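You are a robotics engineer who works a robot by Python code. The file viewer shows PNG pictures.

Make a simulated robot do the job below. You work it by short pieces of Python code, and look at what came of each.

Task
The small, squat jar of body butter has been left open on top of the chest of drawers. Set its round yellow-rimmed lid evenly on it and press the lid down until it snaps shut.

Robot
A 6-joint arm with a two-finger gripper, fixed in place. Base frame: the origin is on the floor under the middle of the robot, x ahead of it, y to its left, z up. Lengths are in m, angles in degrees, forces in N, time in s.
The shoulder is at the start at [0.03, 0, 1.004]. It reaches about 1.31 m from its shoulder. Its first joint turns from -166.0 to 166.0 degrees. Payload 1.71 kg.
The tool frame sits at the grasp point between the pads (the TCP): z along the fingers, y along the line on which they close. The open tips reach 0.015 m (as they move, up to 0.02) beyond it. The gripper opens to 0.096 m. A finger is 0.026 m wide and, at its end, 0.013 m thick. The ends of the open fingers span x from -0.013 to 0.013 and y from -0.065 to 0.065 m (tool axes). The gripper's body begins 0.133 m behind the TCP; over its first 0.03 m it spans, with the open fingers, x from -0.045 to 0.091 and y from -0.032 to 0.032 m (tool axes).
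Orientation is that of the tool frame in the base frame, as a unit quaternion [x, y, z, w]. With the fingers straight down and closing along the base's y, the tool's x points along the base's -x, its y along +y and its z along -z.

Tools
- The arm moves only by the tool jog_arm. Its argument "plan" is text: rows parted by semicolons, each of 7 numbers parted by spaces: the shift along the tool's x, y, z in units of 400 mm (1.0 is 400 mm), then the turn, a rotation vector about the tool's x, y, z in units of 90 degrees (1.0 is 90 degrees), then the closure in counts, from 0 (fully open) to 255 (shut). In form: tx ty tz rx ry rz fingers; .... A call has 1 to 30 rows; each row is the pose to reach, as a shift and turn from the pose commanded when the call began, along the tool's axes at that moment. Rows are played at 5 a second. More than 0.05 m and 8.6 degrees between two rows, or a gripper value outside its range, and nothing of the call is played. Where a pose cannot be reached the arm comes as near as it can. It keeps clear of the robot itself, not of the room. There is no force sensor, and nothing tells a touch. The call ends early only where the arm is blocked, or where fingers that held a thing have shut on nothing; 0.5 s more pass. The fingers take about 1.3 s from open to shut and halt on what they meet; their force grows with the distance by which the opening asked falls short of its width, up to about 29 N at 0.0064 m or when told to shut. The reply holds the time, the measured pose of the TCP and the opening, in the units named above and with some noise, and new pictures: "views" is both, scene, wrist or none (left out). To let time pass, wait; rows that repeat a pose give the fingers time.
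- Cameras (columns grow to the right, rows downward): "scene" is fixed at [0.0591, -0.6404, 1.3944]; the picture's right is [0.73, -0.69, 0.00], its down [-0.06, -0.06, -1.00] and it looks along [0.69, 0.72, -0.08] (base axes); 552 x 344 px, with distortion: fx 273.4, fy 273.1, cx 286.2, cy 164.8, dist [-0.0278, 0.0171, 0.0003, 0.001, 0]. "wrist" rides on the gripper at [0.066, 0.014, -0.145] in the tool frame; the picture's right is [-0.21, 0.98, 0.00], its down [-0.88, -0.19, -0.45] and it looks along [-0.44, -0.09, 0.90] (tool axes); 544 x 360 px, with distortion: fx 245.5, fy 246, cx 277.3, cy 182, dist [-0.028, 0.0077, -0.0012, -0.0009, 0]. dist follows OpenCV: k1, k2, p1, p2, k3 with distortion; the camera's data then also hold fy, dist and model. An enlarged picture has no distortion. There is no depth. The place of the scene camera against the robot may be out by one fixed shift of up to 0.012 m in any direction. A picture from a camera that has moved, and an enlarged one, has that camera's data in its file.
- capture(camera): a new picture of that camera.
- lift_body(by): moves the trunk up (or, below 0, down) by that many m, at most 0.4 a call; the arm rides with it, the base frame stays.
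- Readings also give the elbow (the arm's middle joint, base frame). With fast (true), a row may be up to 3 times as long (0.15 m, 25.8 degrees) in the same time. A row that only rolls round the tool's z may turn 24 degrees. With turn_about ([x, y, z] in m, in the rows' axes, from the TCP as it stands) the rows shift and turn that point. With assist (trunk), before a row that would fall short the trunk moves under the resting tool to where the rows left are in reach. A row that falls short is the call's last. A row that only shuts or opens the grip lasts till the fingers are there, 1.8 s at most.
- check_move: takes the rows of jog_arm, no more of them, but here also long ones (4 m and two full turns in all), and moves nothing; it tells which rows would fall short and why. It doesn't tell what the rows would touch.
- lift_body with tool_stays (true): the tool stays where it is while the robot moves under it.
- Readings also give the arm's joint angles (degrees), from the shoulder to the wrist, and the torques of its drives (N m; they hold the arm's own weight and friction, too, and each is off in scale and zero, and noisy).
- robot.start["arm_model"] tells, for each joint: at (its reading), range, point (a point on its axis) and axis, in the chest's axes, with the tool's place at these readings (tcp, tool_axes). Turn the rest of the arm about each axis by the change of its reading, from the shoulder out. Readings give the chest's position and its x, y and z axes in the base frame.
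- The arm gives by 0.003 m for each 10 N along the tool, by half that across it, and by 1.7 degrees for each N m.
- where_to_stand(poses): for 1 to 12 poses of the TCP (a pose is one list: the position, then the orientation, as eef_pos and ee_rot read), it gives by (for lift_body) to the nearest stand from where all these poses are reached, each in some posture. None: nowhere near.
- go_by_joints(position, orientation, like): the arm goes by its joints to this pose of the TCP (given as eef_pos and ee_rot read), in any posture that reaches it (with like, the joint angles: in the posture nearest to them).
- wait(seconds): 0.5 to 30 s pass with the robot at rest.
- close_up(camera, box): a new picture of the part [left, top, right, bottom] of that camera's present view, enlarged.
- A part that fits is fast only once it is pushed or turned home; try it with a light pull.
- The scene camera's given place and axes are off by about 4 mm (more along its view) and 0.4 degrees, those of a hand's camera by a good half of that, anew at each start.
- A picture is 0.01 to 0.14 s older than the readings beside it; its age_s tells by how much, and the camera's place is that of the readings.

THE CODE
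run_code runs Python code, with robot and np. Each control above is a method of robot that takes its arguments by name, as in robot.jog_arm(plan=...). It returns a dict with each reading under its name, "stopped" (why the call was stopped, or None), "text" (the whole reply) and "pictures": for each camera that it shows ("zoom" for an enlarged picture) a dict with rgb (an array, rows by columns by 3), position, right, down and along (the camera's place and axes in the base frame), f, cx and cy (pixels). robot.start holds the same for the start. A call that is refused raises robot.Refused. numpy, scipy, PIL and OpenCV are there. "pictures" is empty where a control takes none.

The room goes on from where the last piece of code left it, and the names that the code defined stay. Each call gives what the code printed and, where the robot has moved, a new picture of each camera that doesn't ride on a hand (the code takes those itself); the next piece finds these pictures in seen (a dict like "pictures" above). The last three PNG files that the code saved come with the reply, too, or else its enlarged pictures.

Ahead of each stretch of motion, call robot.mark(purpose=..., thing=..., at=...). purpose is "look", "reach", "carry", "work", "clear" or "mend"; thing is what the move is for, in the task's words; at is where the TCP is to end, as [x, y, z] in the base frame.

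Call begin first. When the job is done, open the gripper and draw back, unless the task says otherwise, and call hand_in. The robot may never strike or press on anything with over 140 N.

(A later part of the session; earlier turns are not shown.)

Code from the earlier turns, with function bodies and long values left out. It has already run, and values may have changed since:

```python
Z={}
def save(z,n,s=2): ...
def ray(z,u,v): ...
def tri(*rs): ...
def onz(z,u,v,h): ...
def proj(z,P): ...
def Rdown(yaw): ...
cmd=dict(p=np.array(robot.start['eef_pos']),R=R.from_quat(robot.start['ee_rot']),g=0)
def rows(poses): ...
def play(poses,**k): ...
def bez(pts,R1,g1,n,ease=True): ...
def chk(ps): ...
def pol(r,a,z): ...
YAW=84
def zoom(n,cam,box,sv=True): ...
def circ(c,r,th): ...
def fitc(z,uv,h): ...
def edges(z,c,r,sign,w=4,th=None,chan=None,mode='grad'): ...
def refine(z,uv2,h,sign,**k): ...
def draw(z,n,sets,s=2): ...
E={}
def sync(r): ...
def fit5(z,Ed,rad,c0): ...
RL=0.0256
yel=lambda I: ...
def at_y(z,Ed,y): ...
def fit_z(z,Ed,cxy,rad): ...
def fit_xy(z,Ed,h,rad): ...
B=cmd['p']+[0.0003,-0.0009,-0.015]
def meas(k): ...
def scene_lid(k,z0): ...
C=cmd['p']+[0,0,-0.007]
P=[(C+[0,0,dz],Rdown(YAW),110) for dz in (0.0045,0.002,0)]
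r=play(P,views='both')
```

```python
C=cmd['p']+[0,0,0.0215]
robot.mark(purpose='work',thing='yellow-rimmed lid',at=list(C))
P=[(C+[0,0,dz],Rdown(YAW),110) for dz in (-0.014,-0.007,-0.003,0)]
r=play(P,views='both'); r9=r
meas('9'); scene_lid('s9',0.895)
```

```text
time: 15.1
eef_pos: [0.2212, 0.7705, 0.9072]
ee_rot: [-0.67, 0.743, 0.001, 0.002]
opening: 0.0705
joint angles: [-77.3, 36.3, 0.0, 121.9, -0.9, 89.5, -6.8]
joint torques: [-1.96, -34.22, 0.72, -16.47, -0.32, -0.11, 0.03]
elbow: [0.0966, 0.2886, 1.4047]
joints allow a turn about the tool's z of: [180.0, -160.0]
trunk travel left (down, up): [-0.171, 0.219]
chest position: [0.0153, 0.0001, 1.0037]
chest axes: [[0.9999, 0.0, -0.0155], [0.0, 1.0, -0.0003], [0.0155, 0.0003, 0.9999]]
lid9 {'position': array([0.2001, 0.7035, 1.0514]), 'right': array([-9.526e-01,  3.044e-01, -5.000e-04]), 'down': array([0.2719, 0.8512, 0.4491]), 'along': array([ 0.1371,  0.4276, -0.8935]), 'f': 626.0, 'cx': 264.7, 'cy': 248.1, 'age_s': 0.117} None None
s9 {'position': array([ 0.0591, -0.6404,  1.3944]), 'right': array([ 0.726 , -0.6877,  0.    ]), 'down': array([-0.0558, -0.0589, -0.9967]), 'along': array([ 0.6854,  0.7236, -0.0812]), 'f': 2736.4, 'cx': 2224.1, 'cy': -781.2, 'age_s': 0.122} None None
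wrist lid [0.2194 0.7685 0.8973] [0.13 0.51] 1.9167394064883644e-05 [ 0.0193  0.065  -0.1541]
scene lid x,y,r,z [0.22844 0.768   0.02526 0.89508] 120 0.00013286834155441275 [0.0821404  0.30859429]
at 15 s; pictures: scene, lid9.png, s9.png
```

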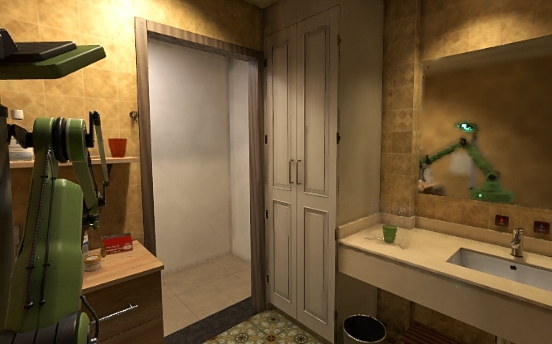

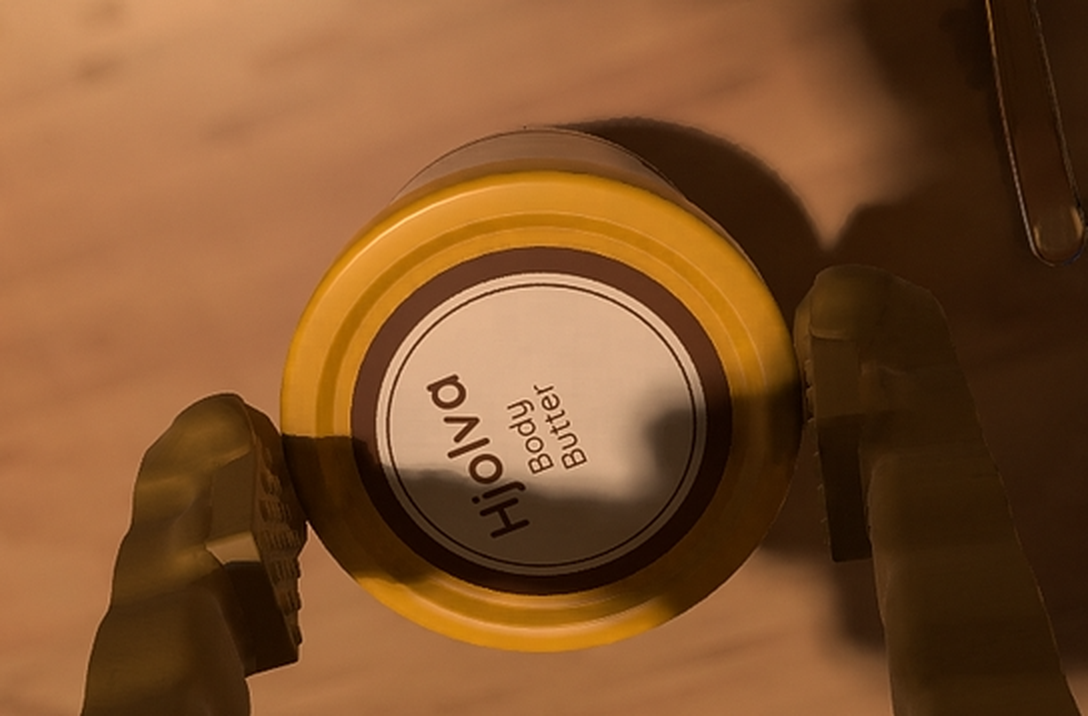

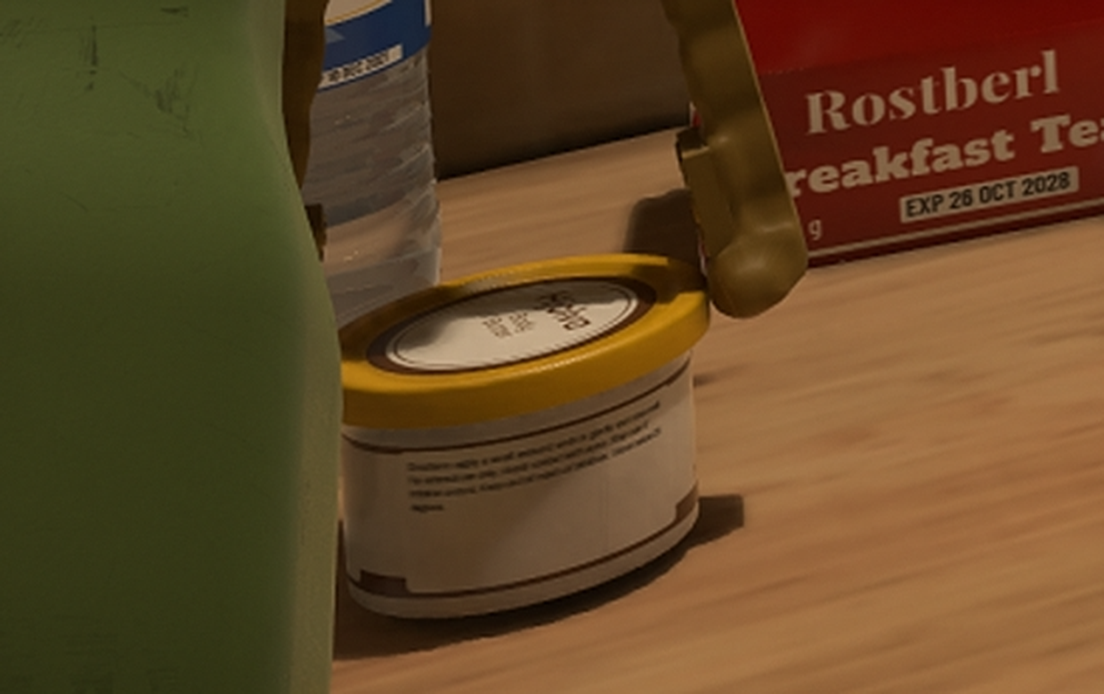

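```python
D=cmd['p']+[0,0,-0.006]
END=np.array([0.216,0.735,1.0])
t=chk([(D,Rdown(YAW),110),(D+[0,0,0.04],Rdown(YAW),0),(END,Rdown(YAW),0)]); print(t)
assert 'every row' in t
robot.mark(purpose='carry',thing='jar of body butter',at=list(D))
r=play([(D+[0,0,0.003],Rdown(YAW),110),(D,Rdown(YAW),110)])
robot.mark(purpose='clear',thing='yellow-rimmed lid',at=list(END))
cmd['g']=0
r=play([(D,Rdown(YAW),0)]+bez([D+[0,0,0.07],END],Rdown(YAW),0,7),views='both')
W=robot.capture(camera='wrist')['pictures']['wrist']; save(W,'wend')
zoom('s10','scene',[76,242,112,276]); scene_lid('s10',0.890)
zoom('send','scene',[60,200,180,290]);
```

```text
every row is in reach
time: 15.9
eef_pos: [0.2215, 0.7683, 0.9023]
ee_rot: [-0.67, 0.743, 0.001, 0.002]
opening: 0.0705
joint angles: [-77.3, 36.6, 0.0, 122.4, -0.9, 89.5, -6.8]
joint torques: [-2.44, -34.34, 0.72, -15.92, -0.19, -0.27, 0.01]
elbow: [0.095, 0.2925, 1.4048]
joints allow a turn about the tool's z of: [180.0, -160.0]
trunk travel left (down, up): [-0.171, 0.219]
chest position: [0.0153, -0.0001, 1.0037]
chest axes: [[0.9999, 0.0, -0.0156], [0.0, 1.0, -0.0001], [0.0156, 0.0001, 0.9999]]
time: 18.5
eef_pos: [0.2171, 0.7366, 0.9983]
ee_rot: [-0.671, 0.742, 0.001, 0.003]
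opening: 0.096
joint angles: [-77.2, 27.9, 0.0, 114.4, -0.9, 89.4, -6.9]
joint torques: [-1.85, -30.9, 0.95, -16.79, -0.38, -0.09, 0.14]
elbow: [0.0823, 0.2269, 1.4466]
joints allow a turn about the tool's z of: [180.0, -160.0]
trunk travel left (down, up): [-0.171, 0.219]
chest position: [0.0153, 0.0001, 1.0037]
chest axes: [[0.9999, 0.0, -0.0155], [0.0, 1.0, -0.0003], [0.0155, 0.0003, 0.9999]]
s10 {'position': array([ 0.0591, -0.6404,  1.3944]), 'right': array([ 0.726 , -0.6877,  0.    ]), 'down': array([-0.0558, -0.0589, -0.9967]), 'along': array([ 0.6854,  0.7236, -0.0812]), 'f': 2736.4, 'cx': 2224.1, 'cy': -781.2, 'age_s': 0.109} None None
scene lid x,y,r,z [0.22806 0.768   0.02531 0.89035] 120 0.0001107671568351589 [-0.15119261  0.27935699]
send {'position': array([ 0.0591, -0.6404,  1.3944]), 'right': array([ 0.726 , -0.6877,  0.    ]), 'down': array([-0.0558, -0.0589, -0.9967]), 'along': array([ 0.6854,  0.7236, -0.0812]), 'f': 1036.0, 'cx': 912.6, 'cy': -134.2, 'age_s': 0.109} None None
at 18 s; pictures: scene, wend.png, s10.png, send.png
```

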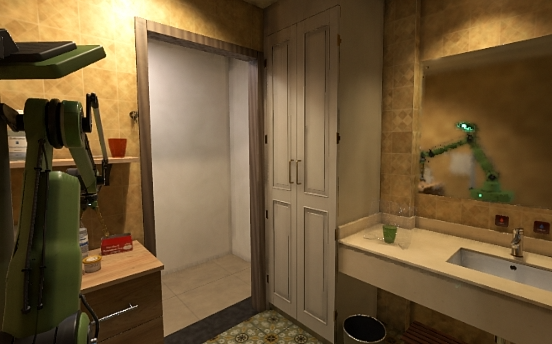

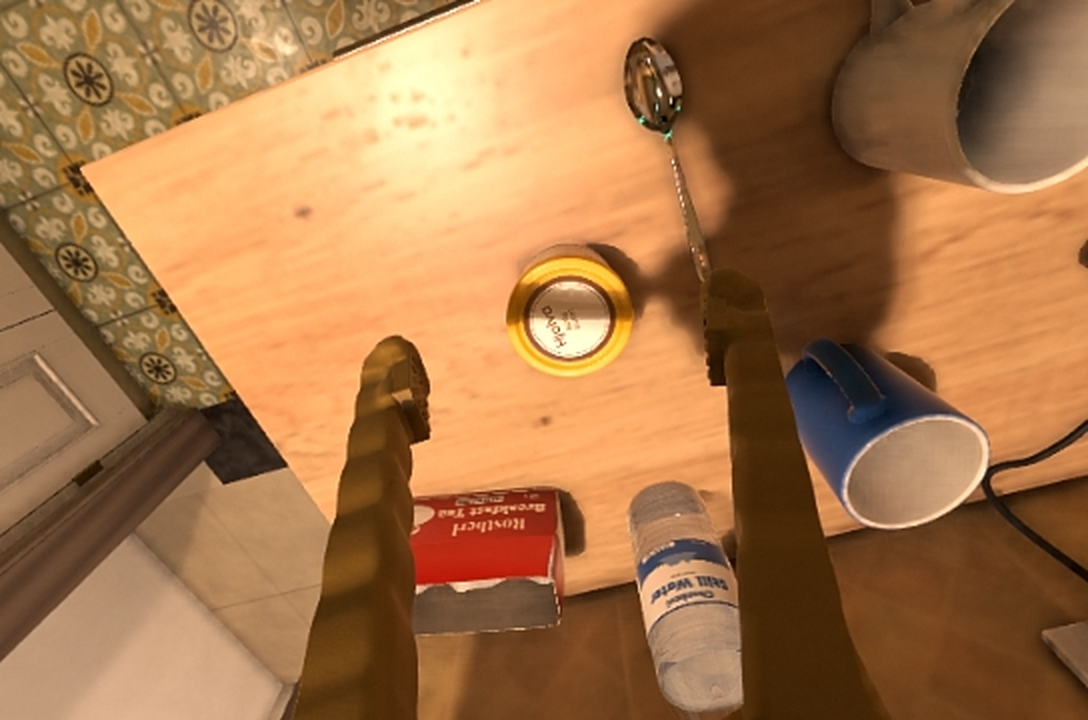

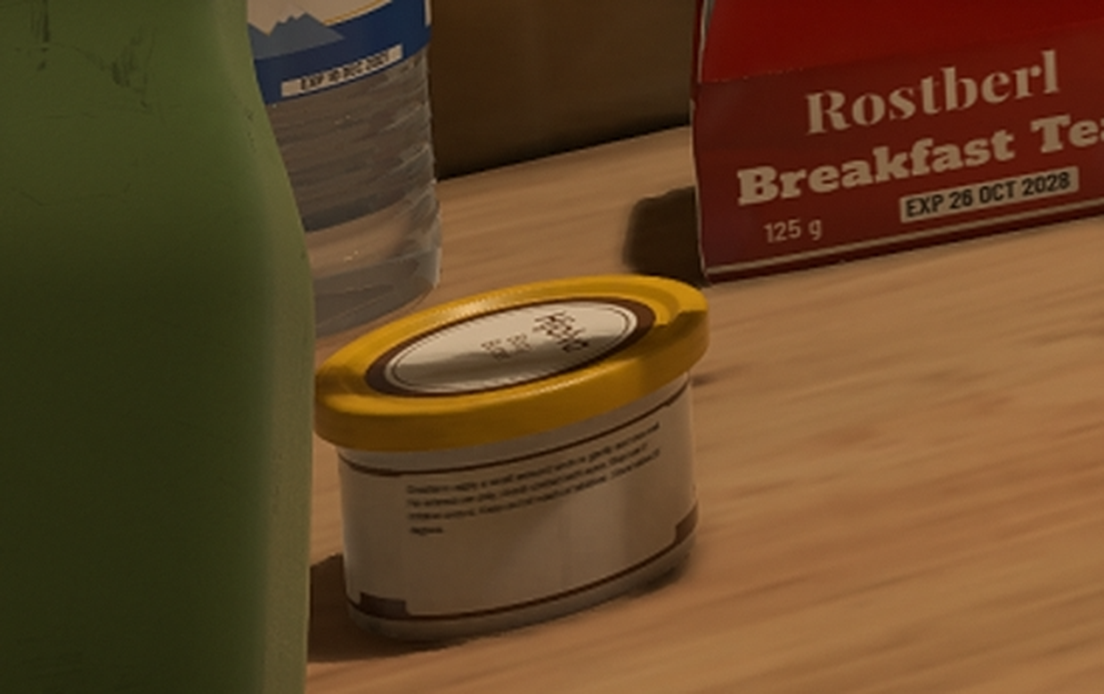

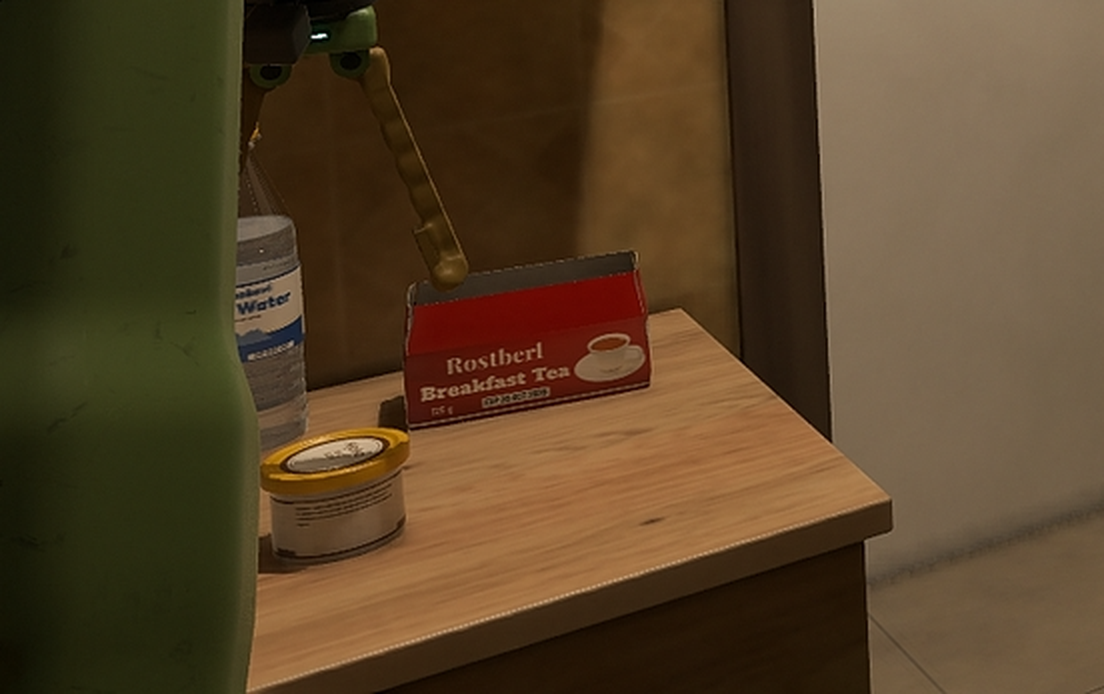

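Request:
hand_in()

```text
Handed in.
```

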